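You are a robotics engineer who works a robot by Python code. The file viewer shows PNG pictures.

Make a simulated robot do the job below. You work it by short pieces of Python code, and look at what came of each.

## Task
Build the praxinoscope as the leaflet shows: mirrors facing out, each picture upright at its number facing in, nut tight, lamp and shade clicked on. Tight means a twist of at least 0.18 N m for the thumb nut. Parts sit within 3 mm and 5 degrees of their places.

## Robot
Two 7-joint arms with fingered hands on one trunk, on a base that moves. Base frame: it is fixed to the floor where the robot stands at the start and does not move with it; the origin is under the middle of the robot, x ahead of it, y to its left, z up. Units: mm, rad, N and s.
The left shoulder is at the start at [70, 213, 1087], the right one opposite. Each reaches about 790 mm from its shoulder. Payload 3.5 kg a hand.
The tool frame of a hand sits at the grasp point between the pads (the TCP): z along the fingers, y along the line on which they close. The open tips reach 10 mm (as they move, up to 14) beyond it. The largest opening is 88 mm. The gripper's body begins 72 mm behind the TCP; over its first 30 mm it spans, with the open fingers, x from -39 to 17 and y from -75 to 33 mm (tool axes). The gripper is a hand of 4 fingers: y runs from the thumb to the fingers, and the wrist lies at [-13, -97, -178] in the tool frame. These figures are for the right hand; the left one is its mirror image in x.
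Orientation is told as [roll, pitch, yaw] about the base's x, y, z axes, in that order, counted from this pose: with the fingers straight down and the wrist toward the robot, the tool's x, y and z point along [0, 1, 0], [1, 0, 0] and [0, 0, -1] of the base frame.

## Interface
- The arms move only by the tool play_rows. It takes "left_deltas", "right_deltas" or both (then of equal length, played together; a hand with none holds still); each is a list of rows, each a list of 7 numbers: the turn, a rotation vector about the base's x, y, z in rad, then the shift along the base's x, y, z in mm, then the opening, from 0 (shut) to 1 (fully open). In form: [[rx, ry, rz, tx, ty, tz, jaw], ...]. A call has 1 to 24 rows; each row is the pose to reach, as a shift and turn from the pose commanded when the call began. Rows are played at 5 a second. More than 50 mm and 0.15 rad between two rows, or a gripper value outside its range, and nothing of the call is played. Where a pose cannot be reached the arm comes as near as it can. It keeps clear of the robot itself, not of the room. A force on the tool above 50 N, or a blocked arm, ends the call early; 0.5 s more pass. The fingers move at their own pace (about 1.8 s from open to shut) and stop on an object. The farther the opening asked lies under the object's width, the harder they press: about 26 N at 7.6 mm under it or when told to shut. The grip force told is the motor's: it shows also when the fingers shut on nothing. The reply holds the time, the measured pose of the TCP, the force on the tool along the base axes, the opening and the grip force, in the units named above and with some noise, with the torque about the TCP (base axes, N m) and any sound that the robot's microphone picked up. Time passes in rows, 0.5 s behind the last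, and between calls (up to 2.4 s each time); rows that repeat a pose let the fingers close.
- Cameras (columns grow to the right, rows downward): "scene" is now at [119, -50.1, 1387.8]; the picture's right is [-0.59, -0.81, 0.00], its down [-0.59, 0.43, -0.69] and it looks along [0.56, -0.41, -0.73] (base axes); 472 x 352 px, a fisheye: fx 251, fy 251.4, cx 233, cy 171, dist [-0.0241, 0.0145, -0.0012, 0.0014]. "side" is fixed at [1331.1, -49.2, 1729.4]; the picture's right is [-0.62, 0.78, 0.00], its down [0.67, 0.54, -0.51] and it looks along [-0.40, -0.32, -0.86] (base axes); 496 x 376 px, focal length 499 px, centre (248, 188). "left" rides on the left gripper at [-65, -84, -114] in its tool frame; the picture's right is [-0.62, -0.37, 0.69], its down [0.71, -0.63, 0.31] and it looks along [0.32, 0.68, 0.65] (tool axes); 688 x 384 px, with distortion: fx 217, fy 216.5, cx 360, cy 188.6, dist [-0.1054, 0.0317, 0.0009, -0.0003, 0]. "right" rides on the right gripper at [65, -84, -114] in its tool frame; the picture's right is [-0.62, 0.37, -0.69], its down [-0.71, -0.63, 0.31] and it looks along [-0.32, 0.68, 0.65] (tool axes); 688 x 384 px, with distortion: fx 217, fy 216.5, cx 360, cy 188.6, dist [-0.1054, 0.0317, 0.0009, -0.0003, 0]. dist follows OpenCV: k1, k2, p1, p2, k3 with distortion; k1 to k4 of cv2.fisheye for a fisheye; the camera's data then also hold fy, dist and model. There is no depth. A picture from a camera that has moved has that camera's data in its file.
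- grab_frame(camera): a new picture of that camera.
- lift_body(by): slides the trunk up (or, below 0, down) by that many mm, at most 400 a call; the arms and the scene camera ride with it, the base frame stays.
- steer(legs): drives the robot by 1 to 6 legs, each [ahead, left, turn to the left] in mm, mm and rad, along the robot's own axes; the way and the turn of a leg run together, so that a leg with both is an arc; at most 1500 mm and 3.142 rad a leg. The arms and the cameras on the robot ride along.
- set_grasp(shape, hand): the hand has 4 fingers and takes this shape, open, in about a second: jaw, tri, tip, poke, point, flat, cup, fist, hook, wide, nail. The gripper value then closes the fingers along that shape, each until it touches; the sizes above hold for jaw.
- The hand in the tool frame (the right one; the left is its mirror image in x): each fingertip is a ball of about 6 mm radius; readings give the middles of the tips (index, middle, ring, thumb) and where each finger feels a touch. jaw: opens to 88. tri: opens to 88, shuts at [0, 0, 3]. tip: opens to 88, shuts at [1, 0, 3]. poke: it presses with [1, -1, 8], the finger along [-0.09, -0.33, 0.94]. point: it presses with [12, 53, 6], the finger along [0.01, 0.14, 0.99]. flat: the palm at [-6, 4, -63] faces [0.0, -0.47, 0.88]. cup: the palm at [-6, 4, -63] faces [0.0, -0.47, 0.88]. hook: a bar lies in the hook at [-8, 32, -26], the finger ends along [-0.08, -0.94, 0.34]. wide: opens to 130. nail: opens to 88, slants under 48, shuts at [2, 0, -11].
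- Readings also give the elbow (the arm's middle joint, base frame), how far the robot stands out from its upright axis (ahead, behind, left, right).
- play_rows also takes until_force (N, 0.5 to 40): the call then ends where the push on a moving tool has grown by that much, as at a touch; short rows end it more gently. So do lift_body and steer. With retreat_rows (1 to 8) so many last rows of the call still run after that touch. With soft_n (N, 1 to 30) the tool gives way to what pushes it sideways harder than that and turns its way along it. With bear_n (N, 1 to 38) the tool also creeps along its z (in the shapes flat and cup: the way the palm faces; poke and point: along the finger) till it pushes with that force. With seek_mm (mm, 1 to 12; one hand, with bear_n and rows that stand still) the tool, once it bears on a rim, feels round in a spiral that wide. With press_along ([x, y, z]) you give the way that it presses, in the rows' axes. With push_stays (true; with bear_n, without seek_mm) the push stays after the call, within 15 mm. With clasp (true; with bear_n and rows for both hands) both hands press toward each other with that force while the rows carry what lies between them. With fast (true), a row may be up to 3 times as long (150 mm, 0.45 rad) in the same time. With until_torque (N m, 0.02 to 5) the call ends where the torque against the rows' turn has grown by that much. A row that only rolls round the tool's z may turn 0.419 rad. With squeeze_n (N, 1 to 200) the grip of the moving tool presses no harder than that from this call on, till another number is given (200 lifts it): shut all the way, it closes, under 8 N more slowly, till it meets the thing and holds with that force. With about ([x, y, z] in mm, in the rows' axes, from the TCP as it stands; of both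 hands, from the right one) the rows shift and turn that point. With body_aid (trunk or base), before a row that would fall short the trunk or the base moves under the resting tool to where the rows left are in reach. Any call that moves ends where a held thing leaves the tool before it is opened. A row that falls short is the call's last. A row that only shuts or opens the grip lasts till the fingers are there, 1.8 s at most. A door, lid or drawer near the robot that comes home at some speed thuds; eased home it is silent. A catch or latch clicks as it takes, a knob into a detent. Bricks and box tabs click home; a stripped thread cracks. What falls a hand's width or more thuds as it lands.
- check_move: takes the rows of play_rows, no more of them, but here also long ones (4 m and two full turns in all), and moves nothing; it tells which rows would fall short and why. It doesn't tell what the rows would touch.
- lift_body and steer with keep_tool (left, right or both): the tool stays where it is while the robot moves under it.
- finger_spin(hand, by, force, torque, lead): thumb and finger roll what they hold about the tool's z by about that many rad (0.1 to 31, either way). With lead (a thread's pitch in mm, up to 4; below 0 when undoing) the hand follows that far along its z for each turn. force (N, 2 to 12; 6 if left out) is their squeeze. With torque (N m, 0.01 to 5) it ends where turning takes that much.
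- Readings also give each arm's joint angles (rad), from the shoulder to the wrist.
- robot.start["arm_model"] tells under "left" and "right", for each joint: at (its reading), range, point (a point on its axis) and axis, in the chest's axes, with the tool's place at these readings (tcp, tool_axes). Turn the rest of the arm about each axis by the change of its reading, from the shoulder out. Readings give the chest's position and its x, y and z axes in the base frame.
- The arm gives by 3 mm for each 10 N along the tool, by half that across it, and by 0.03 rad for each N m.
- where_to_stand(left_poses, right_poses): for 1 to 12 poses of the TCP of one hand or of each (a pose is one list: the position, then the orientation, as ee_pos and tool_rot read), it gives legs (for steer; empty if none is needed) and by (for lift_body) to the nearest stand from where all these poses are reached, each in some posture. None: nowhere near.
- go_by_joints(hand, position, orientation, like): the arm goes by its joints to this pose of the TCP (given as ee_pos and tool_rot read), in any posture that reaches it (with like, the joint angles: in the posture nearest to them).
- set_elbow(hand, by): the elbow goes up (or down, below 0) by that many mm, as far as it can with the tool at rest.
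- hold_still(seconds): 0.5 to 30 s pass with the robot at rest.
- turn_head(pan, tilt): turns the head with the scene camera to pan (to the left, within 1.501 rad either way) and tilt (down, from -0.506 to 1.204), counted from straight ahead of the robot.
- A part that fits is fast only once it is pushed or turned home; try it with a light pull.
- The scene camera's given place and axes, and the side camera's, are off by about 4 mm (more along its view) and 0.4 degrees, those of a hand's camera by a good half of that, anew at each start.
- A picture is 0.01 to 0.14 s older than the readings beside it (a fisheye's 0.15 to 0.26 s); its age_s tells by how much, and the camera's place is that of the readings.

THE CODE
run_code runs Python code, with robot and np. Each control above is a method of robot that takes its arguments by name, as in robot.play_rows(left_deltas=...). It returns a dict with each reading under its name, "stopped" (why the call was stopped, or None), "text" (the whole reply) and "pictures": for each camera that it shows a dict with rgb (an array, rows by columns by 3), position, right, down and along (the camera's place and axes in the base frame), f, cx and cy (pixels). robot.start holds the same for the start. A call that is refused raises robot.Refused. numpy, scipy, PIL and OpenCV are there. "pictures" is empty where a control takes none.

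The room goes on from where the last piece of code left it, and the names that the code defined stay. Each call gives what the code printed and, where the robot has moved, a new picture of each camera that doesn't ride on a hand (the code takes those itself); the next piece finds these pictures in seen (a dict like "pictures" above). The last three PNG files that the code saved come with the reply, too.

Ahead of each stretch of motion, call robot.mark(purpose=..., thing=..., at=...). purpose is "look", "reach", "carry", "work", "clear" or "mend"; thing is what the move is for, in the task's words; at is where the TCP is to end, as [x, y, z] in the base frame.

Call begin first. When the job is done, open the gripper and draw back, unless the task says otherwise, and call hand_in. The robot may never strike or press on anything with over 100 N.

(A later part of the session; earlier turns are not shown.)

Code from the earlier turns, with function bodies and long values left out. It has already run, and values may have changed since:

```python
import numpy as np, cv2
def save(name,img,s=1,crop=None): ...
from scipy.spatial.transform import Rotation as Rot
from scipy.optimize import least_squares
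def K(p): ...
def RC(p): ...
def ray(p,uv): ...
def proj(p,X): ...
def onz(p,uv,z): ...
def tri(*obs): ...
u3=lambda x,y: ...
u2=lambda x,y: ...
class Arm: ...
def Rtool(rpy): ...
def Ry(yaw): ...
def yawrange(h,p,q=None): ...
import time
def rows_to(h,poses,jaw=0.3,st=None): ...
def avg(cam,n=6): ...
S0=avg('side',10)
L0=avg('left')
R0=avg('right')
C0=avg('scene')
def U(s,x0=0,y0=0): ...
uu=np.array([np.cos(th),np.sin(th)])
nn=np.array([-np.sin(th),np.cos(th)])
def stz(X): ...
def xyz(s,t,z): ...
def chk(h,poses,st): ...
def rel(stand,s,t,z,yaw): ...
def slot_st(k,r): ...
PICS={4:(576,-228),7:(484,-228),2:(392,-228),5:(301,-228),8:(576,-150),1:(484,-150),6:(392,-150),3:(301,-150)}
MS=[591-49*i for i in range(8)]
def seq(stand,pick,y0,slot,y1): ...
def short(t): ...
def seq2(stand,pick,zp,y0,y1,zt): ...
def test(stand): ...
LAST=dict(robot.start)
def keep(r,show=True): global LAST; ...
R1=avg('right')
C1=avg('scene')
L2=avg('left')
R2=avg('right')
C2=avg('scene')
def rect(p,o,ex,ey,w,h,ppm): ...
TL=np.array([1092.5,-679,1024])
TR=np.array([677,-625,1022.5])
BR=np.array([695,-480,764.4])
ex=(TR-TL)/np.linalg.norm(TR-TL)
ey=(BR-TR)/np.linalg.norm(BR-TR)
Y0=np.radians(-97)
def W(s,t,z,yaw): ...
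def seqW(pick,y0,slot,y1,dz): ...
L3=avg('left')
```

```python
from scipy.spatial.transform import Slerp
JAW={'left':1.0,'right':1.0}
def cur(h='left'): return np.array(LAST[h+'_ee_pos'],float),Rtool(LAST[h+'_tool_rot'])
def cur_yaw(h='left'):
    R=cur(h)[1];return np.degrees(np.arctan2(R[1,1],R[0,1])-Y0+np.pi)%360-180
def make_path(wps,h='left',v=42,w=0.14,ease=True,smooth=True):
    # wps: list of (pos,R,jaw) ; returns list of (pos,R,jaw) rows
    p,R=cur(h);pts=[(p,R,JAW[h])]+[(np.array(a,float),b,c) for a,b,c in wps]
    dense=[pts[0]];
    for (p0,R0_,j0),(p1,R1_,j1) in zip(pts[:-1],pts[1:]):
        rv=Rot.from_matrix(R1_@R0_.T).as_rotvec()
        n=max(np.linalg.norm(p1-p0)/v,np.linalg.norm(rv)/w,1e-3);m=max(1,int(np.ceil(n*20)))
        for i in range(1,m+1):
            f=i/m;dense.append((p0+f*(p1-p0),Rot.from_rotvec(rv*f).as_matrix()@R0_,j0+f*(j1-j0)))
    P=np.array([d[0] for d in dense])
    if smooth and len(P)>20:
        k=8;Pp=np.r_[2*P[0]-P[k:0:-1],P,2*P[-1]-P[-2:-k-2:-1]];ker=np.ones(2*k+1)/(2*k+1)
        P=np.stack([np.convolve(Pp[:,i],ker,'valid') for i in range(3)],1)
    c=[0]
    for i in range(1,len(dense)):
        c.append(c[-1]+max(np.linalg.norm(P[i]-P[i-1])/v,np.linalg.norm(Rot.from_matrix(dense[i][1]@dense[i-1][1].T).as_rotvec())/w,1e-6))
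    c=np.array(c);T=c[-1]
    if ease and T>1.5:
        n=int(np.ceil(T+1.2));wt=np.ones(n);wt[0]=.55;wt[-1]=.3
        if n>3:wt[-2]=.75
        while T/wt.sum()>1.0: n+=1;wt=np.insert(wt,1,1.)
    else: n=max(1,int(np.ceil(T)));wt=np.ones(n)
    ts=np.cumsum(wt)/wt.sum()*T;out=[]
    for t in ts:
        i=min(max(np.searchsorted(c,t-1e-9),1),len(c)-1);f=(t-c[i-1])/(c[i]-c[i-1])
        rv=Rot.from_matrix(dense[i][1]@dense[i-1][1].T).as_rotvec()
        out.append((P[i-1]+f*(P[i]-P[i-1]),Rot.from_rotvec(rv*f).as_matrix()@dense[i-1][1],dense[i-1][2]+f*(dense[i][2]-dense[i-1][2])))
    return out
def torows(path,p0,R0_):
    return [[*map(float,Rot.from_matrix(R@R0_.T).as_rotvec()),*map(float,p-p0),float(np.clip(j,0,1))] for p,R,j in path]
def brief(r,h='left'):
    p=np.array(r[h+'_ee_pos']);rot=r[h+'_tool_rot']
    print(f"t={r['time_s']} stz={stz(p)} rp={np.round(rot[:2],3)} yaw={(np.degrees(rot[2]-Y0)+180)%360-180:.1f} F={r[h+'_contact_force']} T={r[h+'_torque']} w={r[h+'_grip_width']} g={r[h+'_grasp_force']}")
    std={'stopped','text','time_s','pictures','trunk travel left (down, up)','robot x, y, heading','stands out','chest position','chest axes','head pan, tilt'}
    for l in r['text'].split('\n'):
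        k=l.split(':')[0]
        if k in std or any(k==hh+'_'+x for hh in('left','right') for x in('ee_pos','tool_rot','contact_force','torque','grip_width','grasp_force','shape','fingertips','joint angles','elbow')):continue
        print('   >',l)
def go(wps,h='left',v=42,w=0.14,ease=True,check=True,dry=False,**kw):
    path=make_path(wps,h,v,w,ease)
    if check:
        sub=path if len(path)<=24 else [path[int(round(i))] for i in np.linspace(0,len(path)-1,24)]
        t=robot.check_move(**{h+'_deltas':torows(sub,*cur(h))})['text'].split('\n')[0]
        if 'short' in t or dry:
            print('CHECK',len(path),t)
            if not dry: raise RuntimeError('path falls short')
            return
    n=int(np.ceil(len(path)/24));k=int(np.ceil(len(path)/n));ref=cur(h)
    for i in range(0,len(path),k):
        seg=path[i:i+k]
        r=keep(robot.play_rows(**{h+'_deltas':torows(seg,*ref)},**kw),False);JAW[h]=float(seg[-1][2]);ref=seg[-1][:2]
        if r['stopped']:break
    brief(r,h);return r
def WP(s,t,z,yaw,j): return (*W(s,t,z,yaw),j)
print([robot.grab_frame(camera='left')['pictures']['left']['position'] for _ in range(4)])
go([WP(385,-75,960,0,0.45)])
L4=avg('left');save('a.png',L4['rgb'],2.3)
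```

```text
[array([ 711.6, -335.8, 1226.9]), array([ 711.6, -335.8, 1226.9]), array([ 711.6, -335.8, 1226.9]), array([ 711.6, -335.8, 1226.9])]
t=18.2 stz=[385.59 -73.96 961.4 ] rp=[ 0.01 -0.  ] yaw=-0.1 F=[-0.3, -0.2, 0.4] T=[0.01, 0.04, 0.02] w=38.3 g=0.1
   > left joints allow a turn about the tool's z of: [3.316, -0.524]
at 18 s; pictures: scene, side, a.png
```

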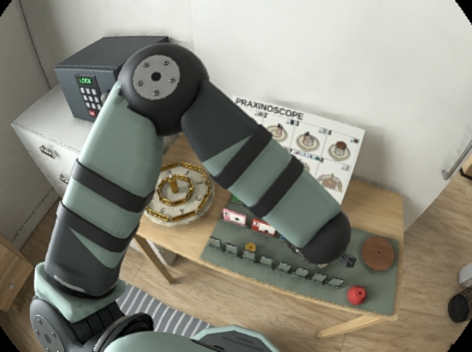

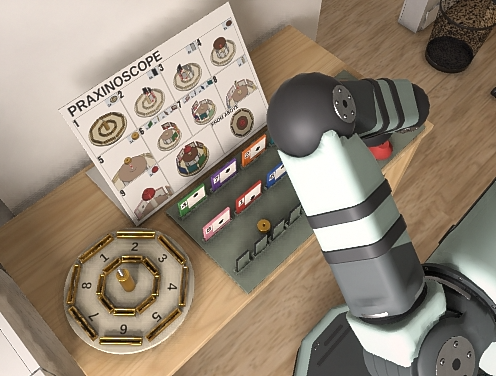

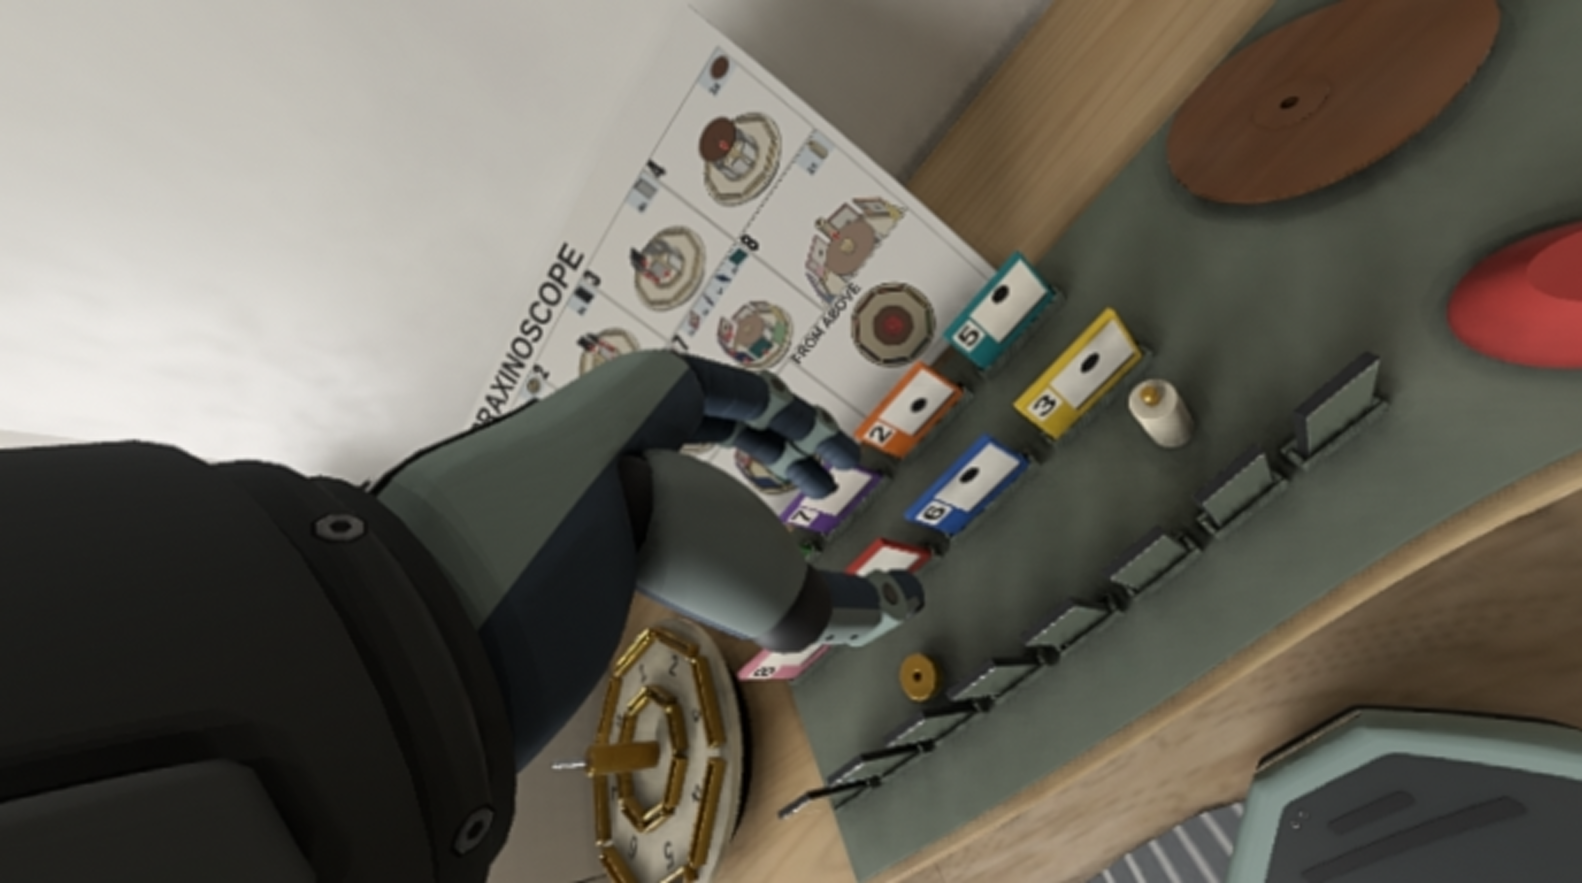

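```python
VIEWS={'L0':L0,'L2':L2,'L3':L3,'L4':L4}
go([WP(395,-52,862,0,0.27)])
L5=avg('left');VIEWS['L5']=L5;save('a.png',L5['rgb'],2.3);save('b.png',L5['rgb'],7,(320,130,520,310))
print(LAST['left_fingertips'],LAST['left_joint angles'])
```

```text
t=19.5 stz=[395.2  -50.51 863.6 ] rp=[-0.01  0.  ] yaw=-0.1 F=[0.4, 0.3, 0.8] T=[0.01, 0.01, -0.01] w=23.8 g=0.0
   > left joints allow a turn about the tool's z of: [3.316, -0.524]
[[-7.6, 16.8, 3.6], [6.8, 17.1, 3.3], [20.9, -6.4, -46.7], [-0.7, -15.2, 1.4]] [2.044, -0.215, 1.007, 2.115, 1.176, 0.426, 0.705]
at 19 s; pictures: scene, side, a.png, b.png
```

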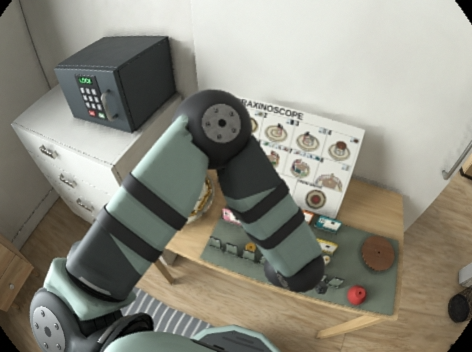

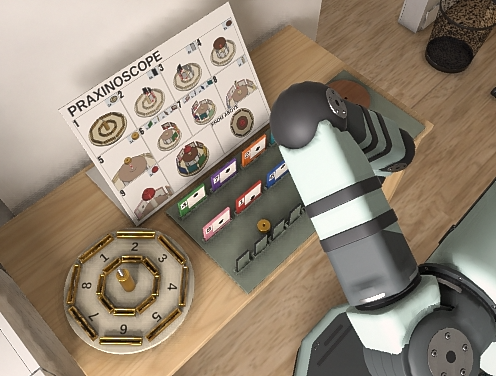

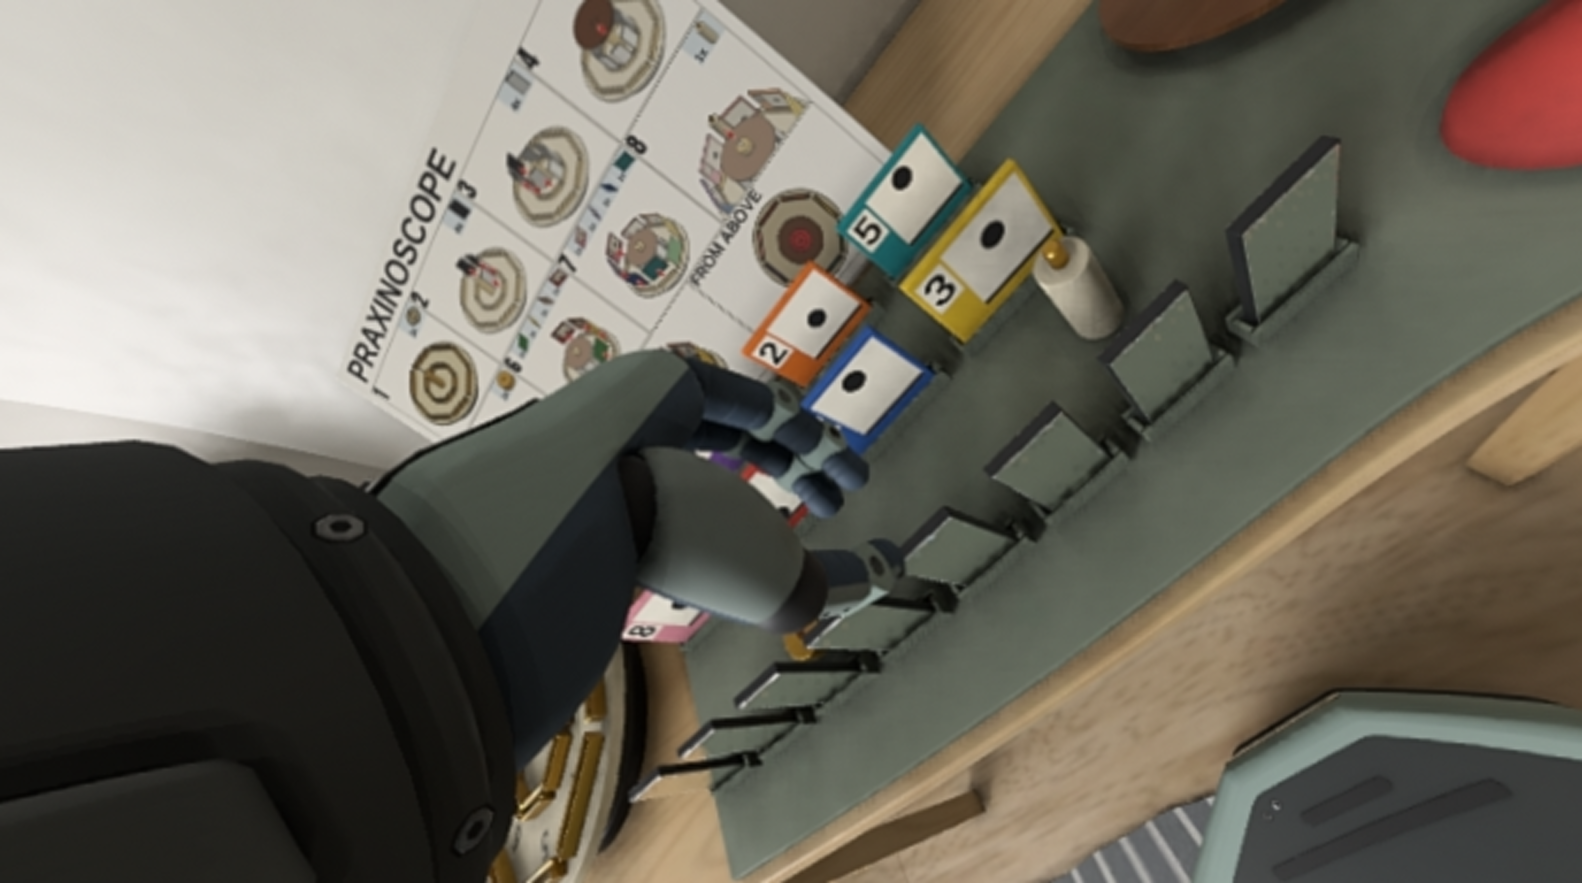

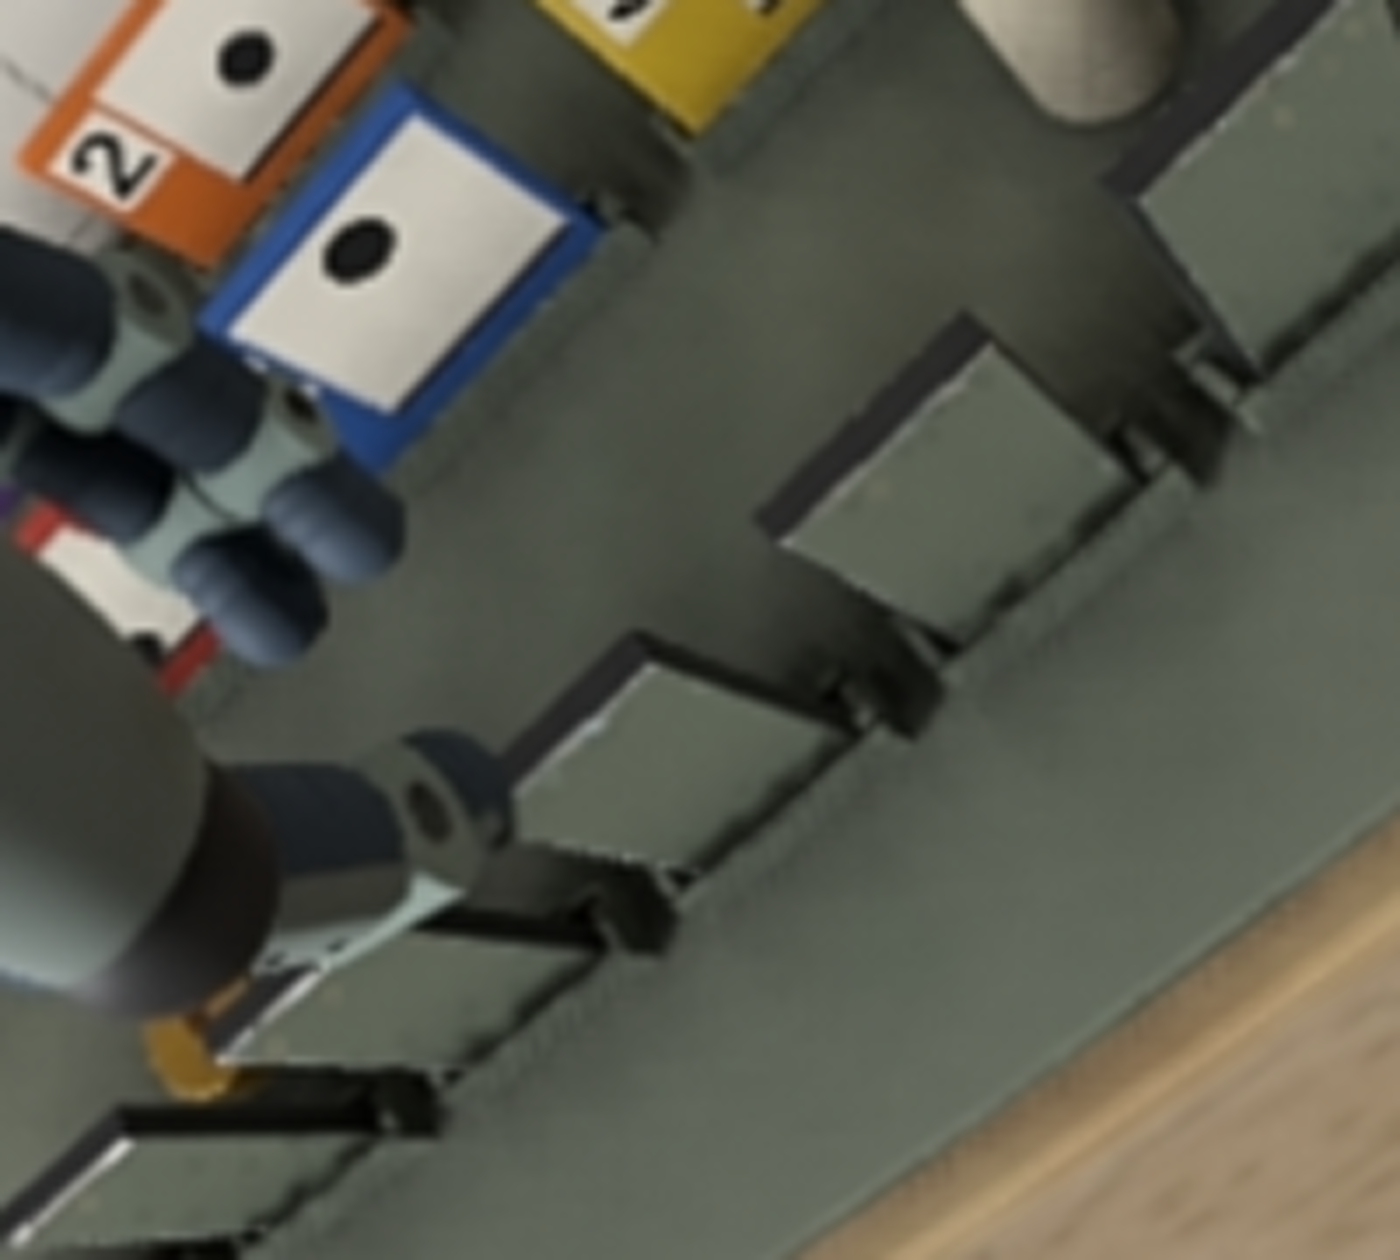

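```python
VIEWS.update({'S0':S0,'C0':C0,'C1':C1,'C2':C2,'R0':R0,'R1':R1,'R2':R2})
CAL={k:np.zeros(6) for k in 'LRSC'};VP={}
def corr(p,c,v=None):
    # c: mount correction in camera axes (rotvec, shift); v: per-view correction
    R=RC(p);q=dict(p)
    c=c if v is None else c+v
    Rn=Rot.from_rotvec(c[:3]).as_matrix()@R
    q['right'],q['down'],q['along']=Rn;q['position']=np.array(p['position'])+R.T@c[3:];return q
def cam(n,pv=True): return corr(VIEWS[n],CAL[n[0]],VP.get(n) if pv else None)
U3=np.r_[uu,0];N3=np.r_[nn,0];Z3=np.array([0,0,1.])
def patch(p,X,ex,ey,hs,ppm):
    im=rect(p,X-hs*ex-hs*ey,ex,ey,2*hs,2*hs,ppm);return im.astype(np.float32)
def match(pa,pb,X,ex,ey,hs,sr=8,ppm=2):
    A=patch(pa,X,ex,ey,hs,ppm);B=patch(pb,X,ex,ey,hs+sr,ppm)
    A=cv2.GaussianBlur(A.mean(2),(0,0),1.5);B=cv2.GaussianBlur(B.mean(2),(0,0),1.5)
    if A.std()<3:return None,0
    m=cv2.matchTemplate(B,A,cv2.TM_CCOEFF_NORMED);j,i=np.unravel_index(m.argmax(),m.shape)
    if not(0<i<m.shape[1]-1 and 0<j<m.shape[0]-1):return None,0
    dx=.5*(m[j,i-1]-m[j,i+1])/(m[j,i-1]-2*m[j,i]+m[j,i+1]);dy=.5*(m[j-1,i]-m[j+1,i])/(m[j-1,i]-2*m[j,i]+m[j+1,i])
    return X+((i+dx)/ppm-sr)*ex+((j+dy)/ppm-sr)*ey,m[j,i]
def inview(p,X,ex,ey,hs,mincos=.3):
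    nrm=np.cross(ey,ex);d=p['position']-X
    if nrm@d/np.linalg.norm(d)<mincos:return False
    P=np.array([X+a*hs*ex+b*hs*ey for a in(-1,1) for b in(-1,1)])
    Pc=(P-p['position'])@RC(p).T
    if (Pc[:,2]/np.linalg.norm(Pc,axis=1)<.5).any():return False
    uv=proj(p,P);H,Wd=p['rgb'].shape[:2]
    return (uv>2).all() and (uv[:,0]<Wd-3).all() and (uv[:,1]<H-3).all()
FE={}
TLc=TL+[0,2,2];lex,ley=ex,ey
for n,(px,py) in {'s1':(240,315),'s2':(595,310),'s3':(945,315),'s4':(1297,300),'s5':(240,610),'s6':(610,610),'s7':(945,640),'s8':(1297,640),'s9':(240,915),'all':(685,900),'abv':(1212,915),'t1':(200,85),'t2':(750,85),'i4':(1420,170),'i8':(1420,480),'n8':(1120,470),'n7':(790,470),'fa':(1050,765)}.items():
    FE['lf_'+n]=dict(X=TLc+(px/3.5-10)*lex+(py/3.5-10)*ley,ex=lex,ey=ley,hs=24)
for k,(s,t) in PICS.items(): FE['pic%d'%k]=dict(X=xyz(s-3,t+5,808),ex=-U3,ey=-Z3,hs=20)
for k in range(1,9): FE['dig%d'%k]=dict(X=xyz(*slot_st(k,80),810),ex=-U3,ey=N3,hs=11)
FE['lid']=dict(X=xyz(111,-187,785),ex=-U3,ey=N3,hs=10);FE['nut']=dict(X=xyz(500,-83,785),ex=-U3,ey=N3,hs=9);FE['shade']=dict(X=xyz(162.5,-37,795),ex=-U3,ey=N3,hs=9)
def res_of(p,X,f):
    a=proj(p,np.array([X,X+f['ex'],X+f['ey']]));return np.linalg.svd(a[1:]-a[0])[1][1]
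def observe(thr=.85,sr=8):
    OBS=[];cams={n:cam(n) for n in VIEWS}
    for fn,f in FE.items():
        vis=[n for n in VIEWS if fn not in VIEWS[n].get('skip',()) and inview(cams[n],f['X'],f['ex'],f['ey'],f['hs'])]
        best=None
        for ref in sorted(vis,key=lambda n:-res_of(cams[n],f['X'],f))[:4]:
            o=[(ref,proj(cams[ref],f['X']))]
            for n in vis:
                if n==ref:continue
                Y,c=match(cams[ref],cams[n],f['X'],f['ex'],f['ey'],f['hs'],sr)
                if Y is not None and c>thr:o.append((n,proj(cams[n],Y)))
            if best is None or len(o)>len(best)+1:best=o
        if best and len(best)>=2:OBS+=[(fn,n,uv) for n,uv in best]
    return OBS
from scipy.sparse import lil_matrix
def BA(OBS,sp=.3,sr_=.001,verbose=True):
    fs=sorted({o[0] for o in OBS});vs=sorted({o[1] for o in OBS});cs='LRSC'
    x0=np.r_[np.concatenate([CAL[c] for c in cs]),np.concatenate([VP.get(v,np.zeros(6)) for v in vs]),np.concatenate([FE[f]['X'] for f in fs])]
    byv={v:([fs.index(o[0]) for o in OBS if o[1]==v],np.array([o[2] for o in OBS if o[1]==v])) for v in vs}
    sc=np.concatenate([[.0045]*3+[2.3]*3]*2+[[.007]*3+[4,4,8]]*2);sv=np.tile([sr_]*3+[sp]*3,len(vs))
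    def fun(x,raw=False):
        C=x[:24].reshape(4,6);V=x[24:24+6*len(vs)].reshape(-1,6);X=x[24+6*len(vs):].reshape(-1,3);r=[]
        for i,v in enumerate(vs):
            r.append((proj(corr(VIEWS[v],C[cs.index(v[0])],V[i]),X[byv[v][0]])-byv[v][1]).ravel())
        if raw:return r
        r=np.concatenate(r)/.2;r=np.sign(r)*np.sqrt(4*np.log1p(r*r/4))
        return np.r_[r,x[:24]/sc,V.ravel()/sv]
    xs=np.r_[sc,sv,np.ones(3*len(fs))]
    s=least_squares(fun,x0,x_scale=xs,max_nfev=40);x=s.x
    cov=np.linalg.pinv((s.jac*xs).T@(s.jac*xs));sd=np.sqrt(np.diag(cov))*xs
    for i,c in enumerate(cs):
        CAL[c]=x[6*i:6*i+6]
        if verbose:print(c,'mrad',CAL[c][:3]*1e3,'mm',CAL[c][3:],'sd',sd[6*i:6*i+3]*1e3,sd[6*i+3:6*i+6])
    rr=fun(x,True)
    for i,v in enumerate(vs):
        VP[v]=x[24+6*i:30+6*i]
        if verbose:print(v,len(rr[i])//2,'med %.2f'%np.median(np.abs(rr[i])),VP[v][:3]*1e3,VP[v][3:])
    for i,f in enumerate(fs):FE[f]['X']=x[24+6*len(vs)+3*i:][:3];FE[f]['sd']=sd[24+6*len(vs)+3*i:][:3];FE[f]['n']=sum(o[0]==f for o in OBS)
t0=time.time()
OBS=observe(.8,10);print(len(OBS));BA(OBS,verbose=False)
OBS=observe(.85,5);print(len(OBS));BA(OBS)
for f,d in FE.items():
    if not f.startswith('lf'):print(f,stz(d['X']),d.get('sd'),d.get('n'))
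print(time.time()-t0)
```

```text
176
172
L mrad [ 0.24 -0.37 -1.39] mm [ 1.62  0.73 -0.06] sd [1.15 1.35 1.  ] [1.14 0.63 1.1 ]
R mrad [ 3.74 -0.57  0.9 ] mm [ 1.09  1.34 -1.07] sd [1.55 1.6  1.23] [1.23 0.83 1.09]
S mrad [ 5.48 -4.31 -1.71] mm [-1.35 -2.17 -5.15] sd [2.31 2.01 1.65] [2.06 2.41 1.86]
C mrad [-2.31  4.08  0.55] mm [ 3.22 -0.47  8.12] sd [1.76 1.82 1.39] [1.31 1.67 1.42]
C0 11 med 0.03 [ 0.2   0.65 -0.06] [-0.05  0.05 -0.05]
C1 14 med 0.04 [0.03 0.63 0.16] [-0.07 -0.04  0.08]
C2 21 med 0.03 [-0.28 -1.2  -0.09] [ 0.14 -0.02 -0.02]
L0 7 med 0.07 [-0.01  0.54  0.17] [-0.15  0.02  0.08]
L2 12 med 0.03 [ 0.38 -1.28 -0.29] [ 0.31  0.15 -0.08]
L3 14 med 0.02 [ 0.3   1.24 -0.22] [-0.12  0.06  0.16]
L4 20 med 0.03 [-0.48 -0.67  0.02] [ 0.11  0.05 -0.15]
L5 18 med 0.02 [-0.18  0.15  0.25] [-0.12 -0.26 -0.02]
R0 6 med 0.08 [ 2.15 -0.68  0.26] [ 0.07  0.37 -0.03]
R1 12 med 0.07 [-0.84  0.33  0.26] [-0.04 -0.13  0.09]
R2 4 med 0.04 [-1.13  0.32 -0.47] [-0.01 -0.22 -0.08]
S0 33 med 0.03 [ 0.11 -0.09 -0.03] [-0.01 -0.01 -0.01]
pic4 [ 571.99 -223.87  811.31] [0.65 0.72 1.73] 4
pic7 [ 479.31 -223.07  806.58] [0.57 0.61 1.66] 5
pic2 [ 388.29 -222.26  806.55] [0.47 0.55 1.62] 6
pic5 [ 297.31 -221.6   806.79] [0.41 0.43 1.6 ] 8
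pic8 [ 572.6  -145.72  807.42] [0.65 0.78 1.81] 3
pic1 [ 480.28 -145.15  808.51] [0.59 0.71 1.79] 3
pic6 [ 388.24 -144.08  806.92] [0.45 0.6  1.65] 4
pic3 [ 297.27 -143.62  807.4 ] [0.38 0.4  1.59] 7
dig1 [ 795.38 -250.54  804.63] [0.9  0.97 1.79] 3
dig2 [ 738.21 -226.91  803.77] [0.83 0.88 1.74] 4
dig3 [ 708. -170.  810.] None None
dig4 [ 743.6  -117.99  803.92] [0.83 0.81 1.7 ] 6
dig5 [795.05 -91.06 804.03] [0.89 0.86 1.71] 4
dig6 [ 853.08 -114.69  805.16] [0.95 0.93 1.77] 3
dig7 [ 868. -170.  810.] None None
dig8 [ 844.57 -226.57  810.  ] None None
lid [ 111.85 -185.8   784.58] [0.4  0.39 1.61] 6
nut [500.78 -86.46 781.82] [0.57 0.6  1.68] 4
shade [161.65 -36.58 793.43] [0.36 0.36 1.61] 7
25.763344287872314
at 19 s; pictures: none, as the robot has not moved
```

```python
def topview(p,s0,s1,t0_,t1,z,ppm,grid=10):
    # s grows to the left, t grows downward (as the robot sees it)
    im=rect(p,xyz(s1,t0_,z),-U3,N3,s1-s0,t1-t0_,ppm).copy()
    if grid:
        for s in np.arange(np.ceil(s0/grid)*grid,s1,grid):
            x=int(round((s1-s)*ppm));cv2.line(im,(x,0),(x,8),(255,255,0),1);cv2.putText(im,str(int(s)),(x-12,20),0,.4,(255,255,0),1)
            for t in np.arange(np.ceil(t0_/grid)*grid,t1,grid): cv2.circle(im,(x,int(round((t-t0_)*ppm))),1,(0,255,255),-1)
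        for t in np.arange(np.ceil(t0_/grid)*grid,t1,grid):
            y=int(round((t-t0_)*ppm));cv2.putText(im,str(int(t)),(2,y+4),0,.4,(255,255,0),1)
    return im
def gam(im,g=.7): return (255*(im/255.)**g).astype(np.uint8)
save('a.png',np.vstack([gam(topview(cam(n),220,430,-70,-30,829,7.5)) for n in('L5','L4','R1')]))
def draw(p,segs=(),pts=(),circ=(),crop=None,s=6,g=.8):
    x0,y0,x1,y1=crop if crop else(0,0,p['rgb'].shape[1],p['rgb'].shape[0])
    im=gam(cv2.resize(np.ascontiguousarray(p['rgb'][y0:y1,x0:x1]),None,fx=s,fy=s,interpolation=cv2.INTER_CUBIC),g)
    f=lambda X:np.round(((proj(p,X)-[x0,y0]+.5)*s-.5)*16).astype(np.int32)
    for sg in segs:
        col=sg[2] if len(sg)>2 else(255,0,0)
        cv2.polylines(im,[f(np.linspace(sg[0],sg[1],8))],False,col,1,cv2.LINE_AA,4)
    for P in pts:cv2.circle(im,tuple(map(int,f(P))),32,(0,255,0),-1,cv2.LINE_AA,4)
    for c in circ:cv2.polylines(im,[f(c)],True,(0,255,255),1,cv2.LINE_AA,4)
    return im
def circle(C,r,a=np.array([1.,0,0]),b=np.array([0,1.,0]),n=60):
    t=np.linspace(0,2*np.pi,n,endpoint=False);return np.array(C)+r*(np.cos(t)[:,None]*a+np.sin(t)[:,None]*b)
def ball(p,C,r):
    d=C-p['position'];d/=np.linalg.norm(d);a=np.cross(d,Z3);a/=np.linalg.norm(a);return circle(C,r,a,np.cross(d,a))
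p,R=cur();c5=cam('L5',False)
save('b.png',draw(c5,circ=[ball(c5,p+R@np.array(t),6) for t in LAST['left_fingertips']],crop=(330,180,410,270),s=10))
```

```text
at 19 s; pictures: a.png, b.png
```

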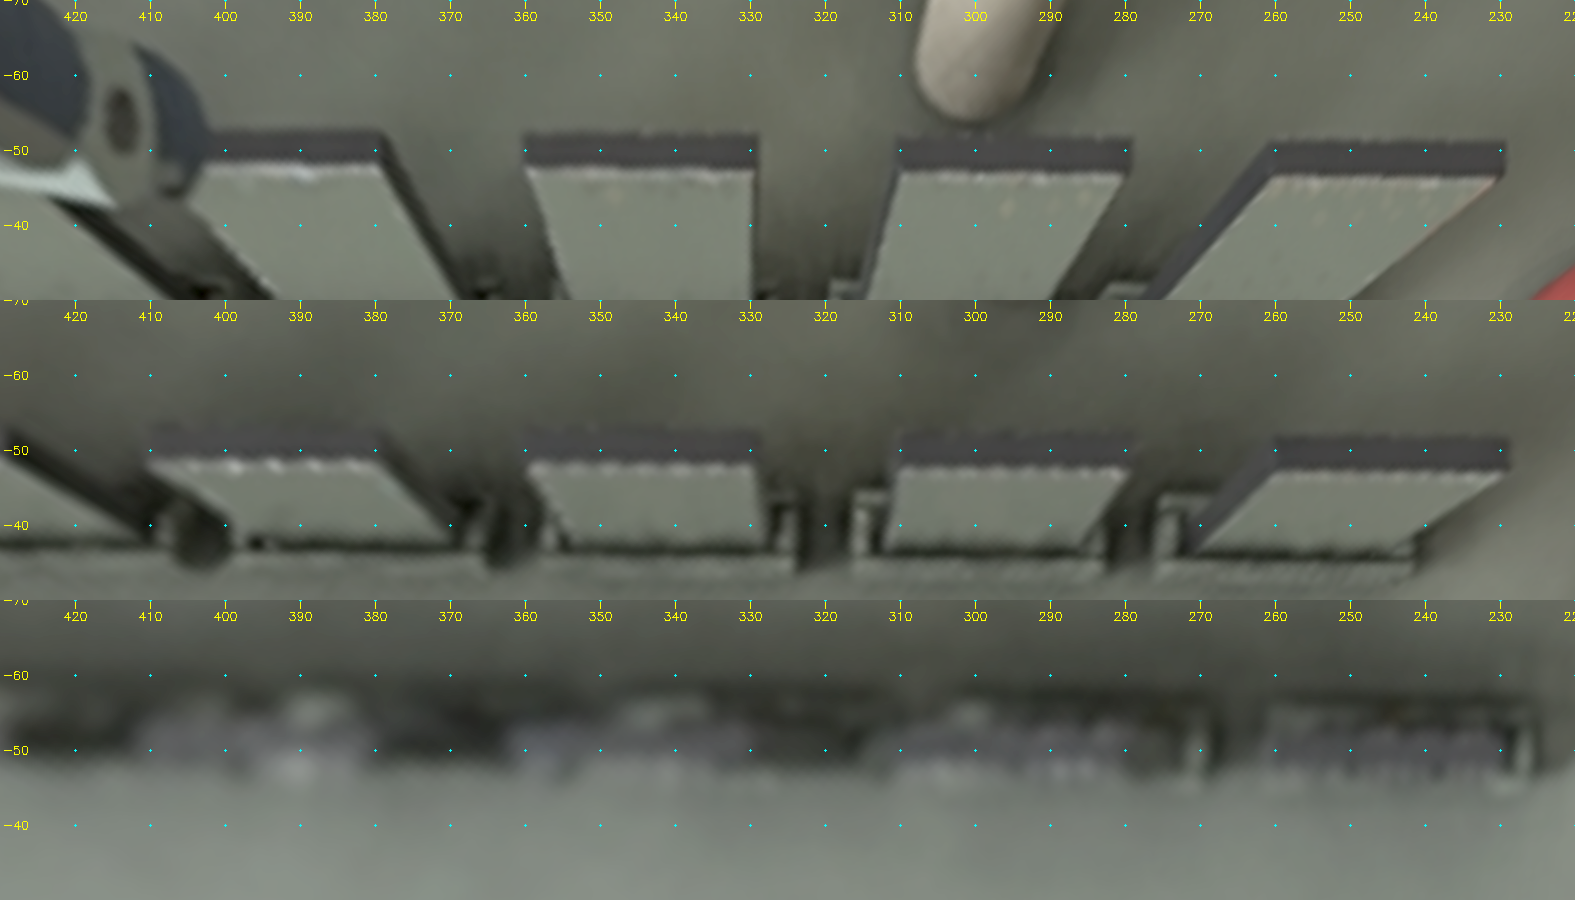

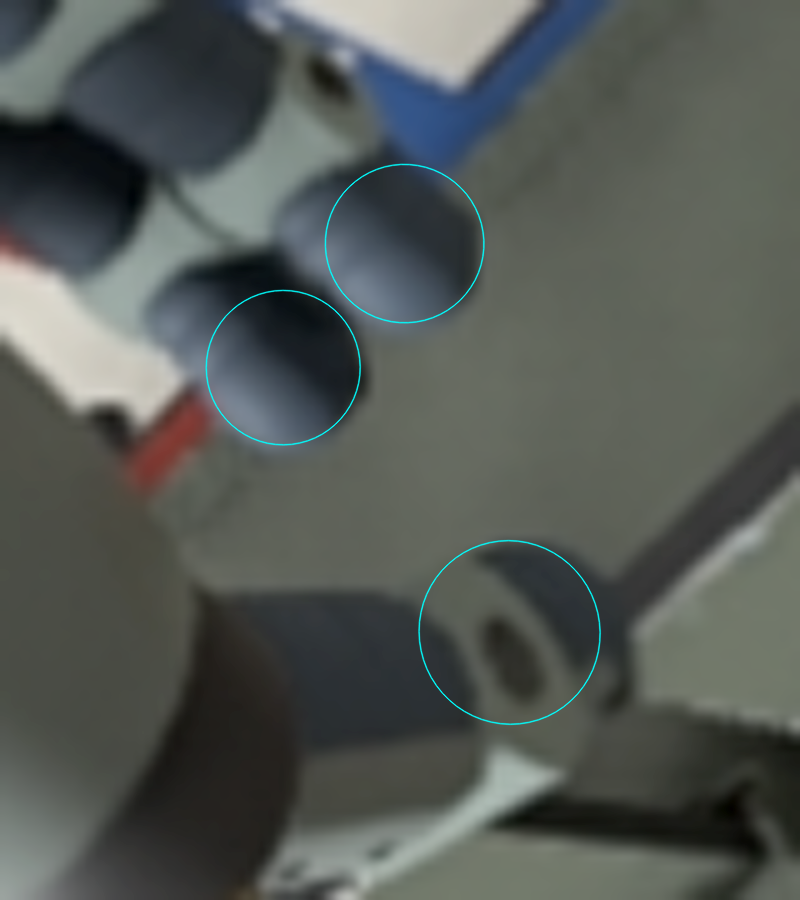

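```python
MIR=lambda i:(394.5+49.9*(4-i),-50.3-0.44*(4-i))
YR=-0.5
def grip(j,h='left',n=1,**kw):
    r=keep(robot.play_rows(**{h+'_deltas':[[0,0,0,0,0,0,float(j)]]*n},**kw),False);JAW[h]=j;brief(r,h);return r
go([WP(*MIR(4),812,YR,0.2)],v=22)
L6=avg('left',4);VIEWS['L6']=L6
save('a.png',topview(cam('L6'),330,450,-70,-30,829,8));save('b.png',L6['rgb'],7,(320,150,490,310))
```

```text
t=20.8 stz=[394.67 -51.89 811.4 ] rp=[0.01 0.  ] yaw=-0.6 F=[-0.6, -0.5, 0.1] T=[0.02, -0.01, 0.01] w=17.2 g=0.0
   > left joints allow a turn about the tool's z of: [3.142, -0.524]
at 21 s; pictures: scene, side, a.png, b.png
```

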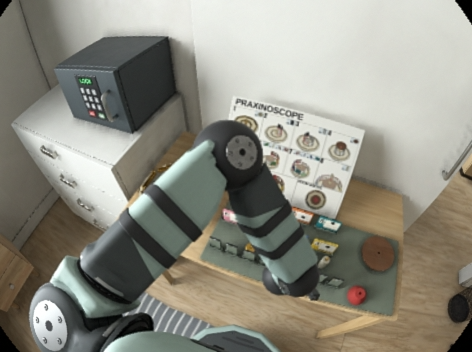

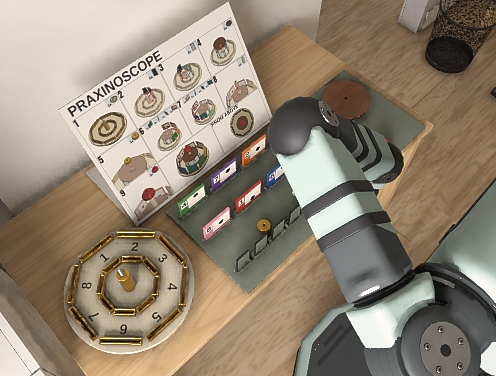

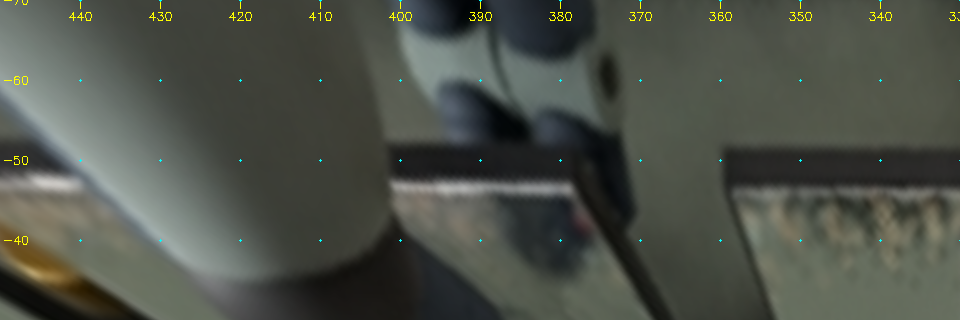

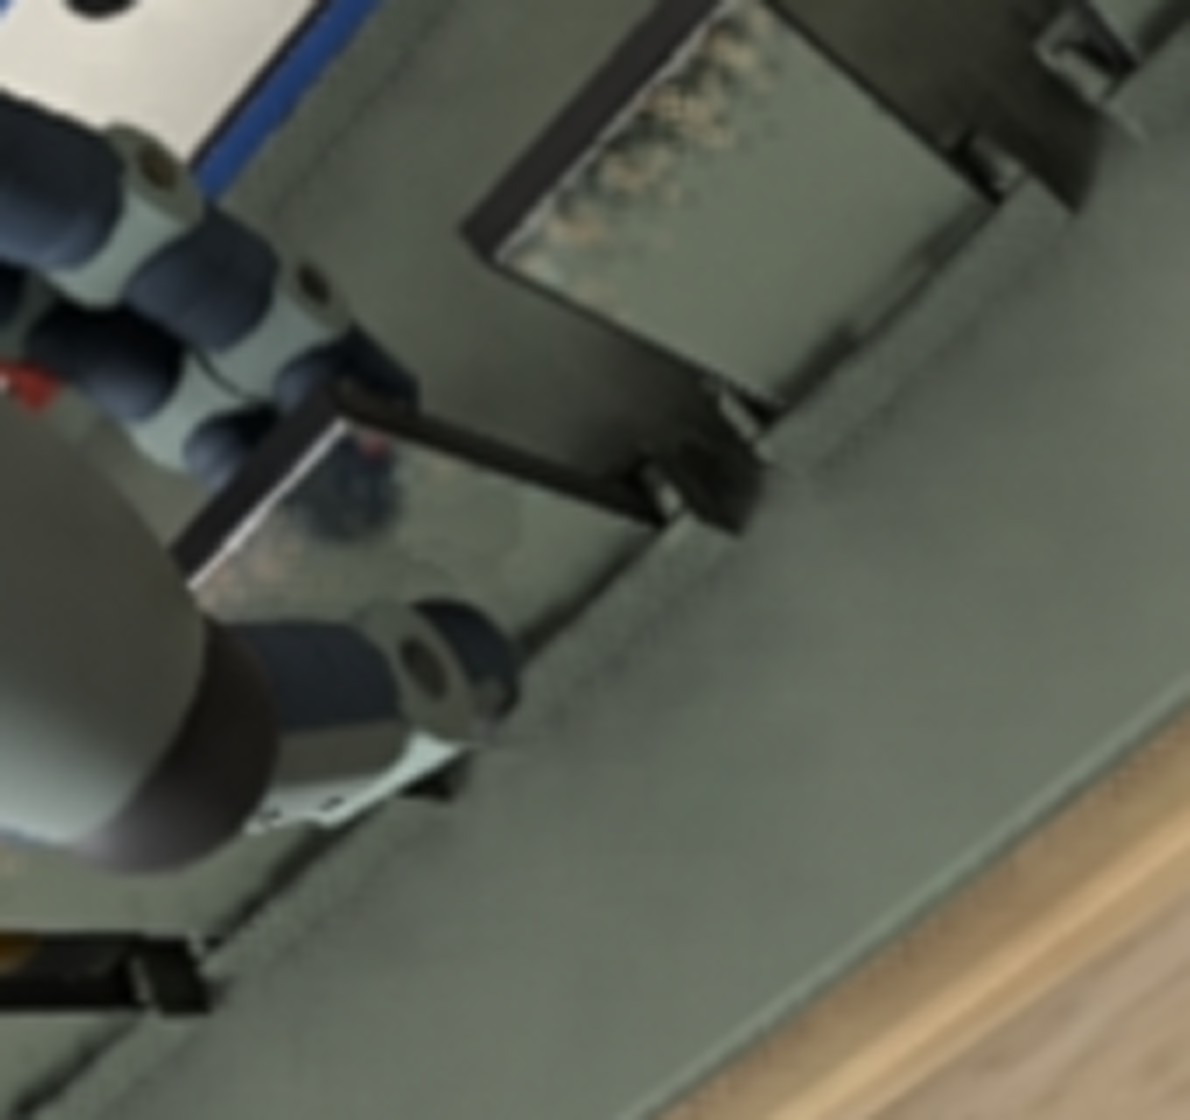

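```python
LOG=[]
def brief(r,h='left'):
    p=np.array(r[h+'_ee_pos']);rot=r[h+'_tool_rot']
    print(f"t={r['time_s']} stz={stz(p)} rp=({rot[0]*1e3:.0f},{rot[1]*1e3:.0f}) yaw={(np.degrees(rot[2]-Y0)+180)%360-180:.1f} F={r[h+'_contact_force']} T={r[h+'_torque']} w={r[h+'_grip_width']} g={r[h+'_grasp_force']} zc={r['chest position'][2]}")
    std={'stopped','text','time_s','pictures','trunk travel left (down, up)','robot x, y, heading','stands out','chest position','chest axes','head pan, tilt'}
    for l in r['text'].split('\n'):
        k=l.split(':')[0]
        if k in std or 'joints allow' in k or any(k==hh+'_'+x for hh in('left','right') for x in('ee_pos','tool_rot','contact_force','torque','grip_width','grasp_force','shape','fingertips','joint angles','elbow')):continue
        print('   >',l)
brief(LAST);print(LAST['left_joint angles'],LAST['left_fingertips'])
d=N3*1.6
r=keep(robot.play_rows(left_deltas=[[0,0,0,*map(float,d),0.13],[0,0,0,*map(float,d),0.06],[0,0,0,*map(float,d),0]],squeeze_n=20),False);JAW['left']=0
brief(r);print(r['left_joint angles'],r['left_fingertips'])
L7=avg('left',4);save('b.png',L7['rgb'],7,(320,150,490,310))
```

```text
t=20.8 stz=[394.67 -51.89 811.4 ] rp=(5,3) yaw=-0.6 F=[-0.6, -0.5, 0.1] T=[0.02, -0.01, 0.01] w=17.2 g=0.0 zc=1148.8
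[1.874, -0.265, 0.904, 2.009, 1.162, 0.548, 0.67] [[-7.1, 13.9, 2.1], [6.3, 15.5, 3.1], [20.8, -6.1, -47.5], [0.3, -16.3, 2.8]]
t=22.3 stz=[394.66 -50.98 811.6 ] rp=(6,1) yaw=-0.6 F=[0.6, -1.0, 0.1] T=[-0.04, 0.02, 0.03] w=2.0 g=19.6 zc=1148.8
   > left_mean force: [0.05, 0.27, 0.57]
   > left_touch: [[-6.6, 1.0, 4.3], [6.8, 0.7, 3.0], -, [0.7, -4.4, 1.2]]
   > right_mean force: [0.09, 0.03, -0.14]
[1.876, -0.269, 0.906, 2.014, 1.166, 0.548, 0.679] [[-6.9, 4.8, 3.9], [7.2, 5.7, 2.8], [20.8, -6.1, -47.5], [0.8, -8.1, 2.4]]
at 22 s; pictures: scene, side, b.png
```

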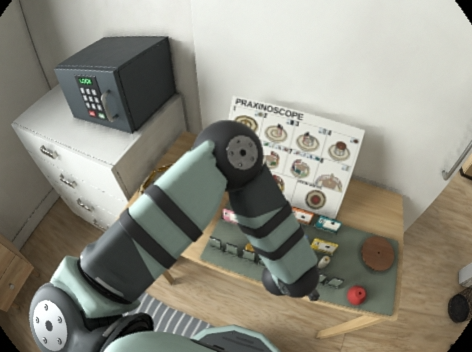

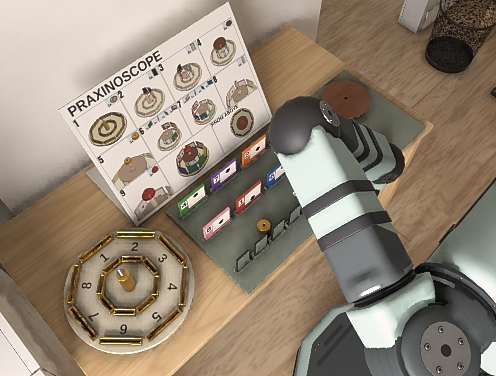

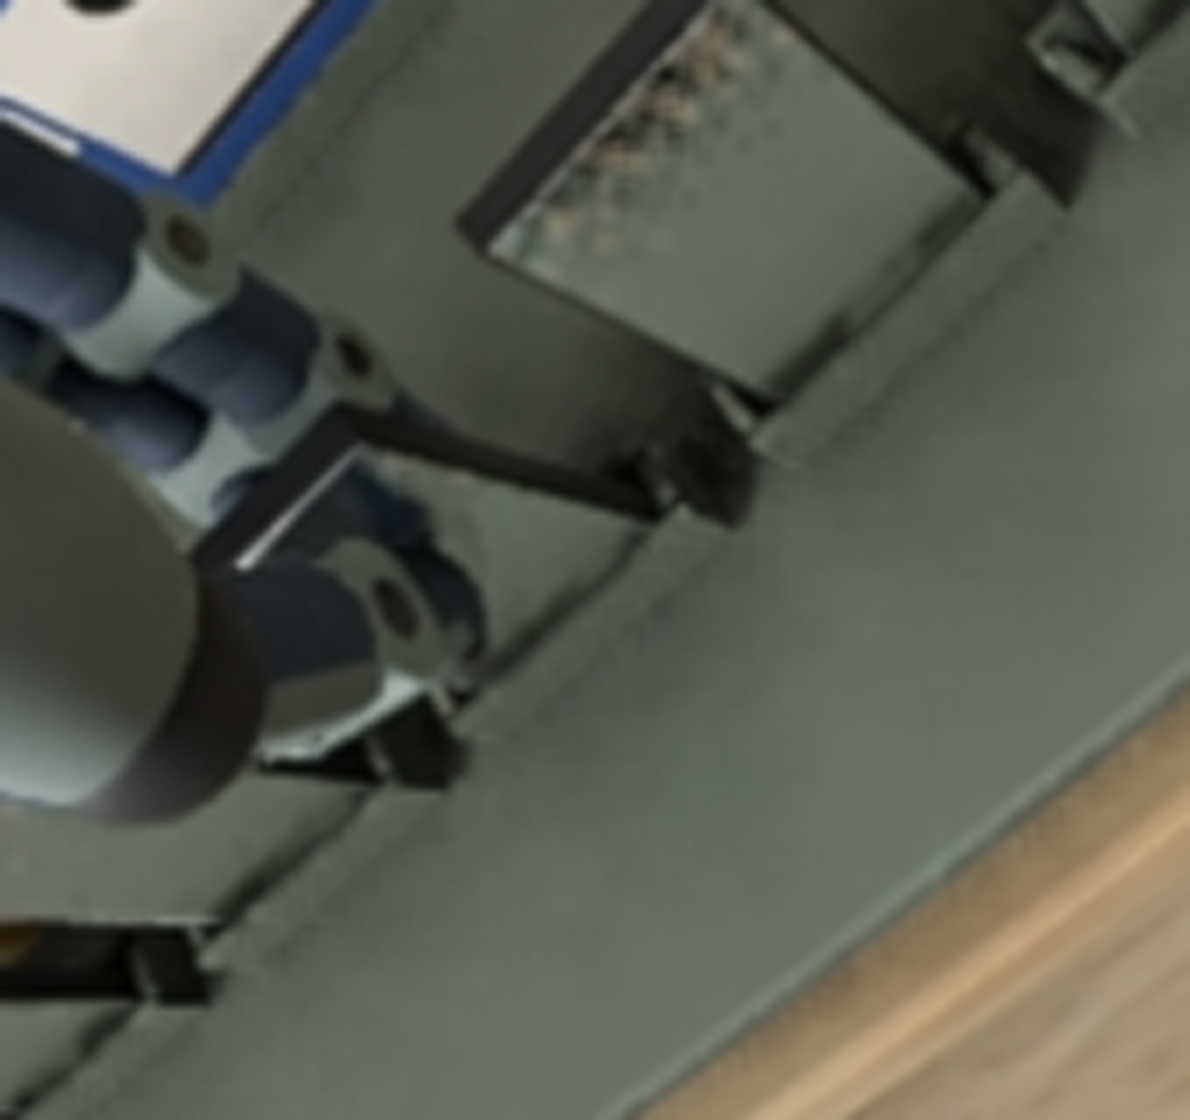

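```python
robot.mark(purpose='carry',thing='mirror to slot 3',at=list(map(float,xyz(742,-170,846))))
P7=cur()
p,R=cur();go([(p+[0,0,32],R,0)],v=12)
print(LAST['left_fingertips'])
L8=avg('left',6);P8=cur();save('b.png',gam(L8['rgb']),10,(330,180,460,290))
```

```text
t=23.8 stz=[394.04 -50.86 842.5 ] rp=(5,3) yaw=-0.6 F=[0.4, -0.7, 0.0] T=[-0.02, 0.01, 0.0] w=0.4 g=19.8 zc=1148.8
   > left_touch: [[-5.8, 3.0, 3.4], [5.1, 2.5, 3.2], -, [-0.9, -3.1, 2.8]]
[[-6.0, 5.9, 3.1], [6.0, 5.3, 2.7], [21.5, -4.0, -55.0], [-1.4, -6.7, 2.5]]
at 24 s; pictures: scene, side, b.png
```

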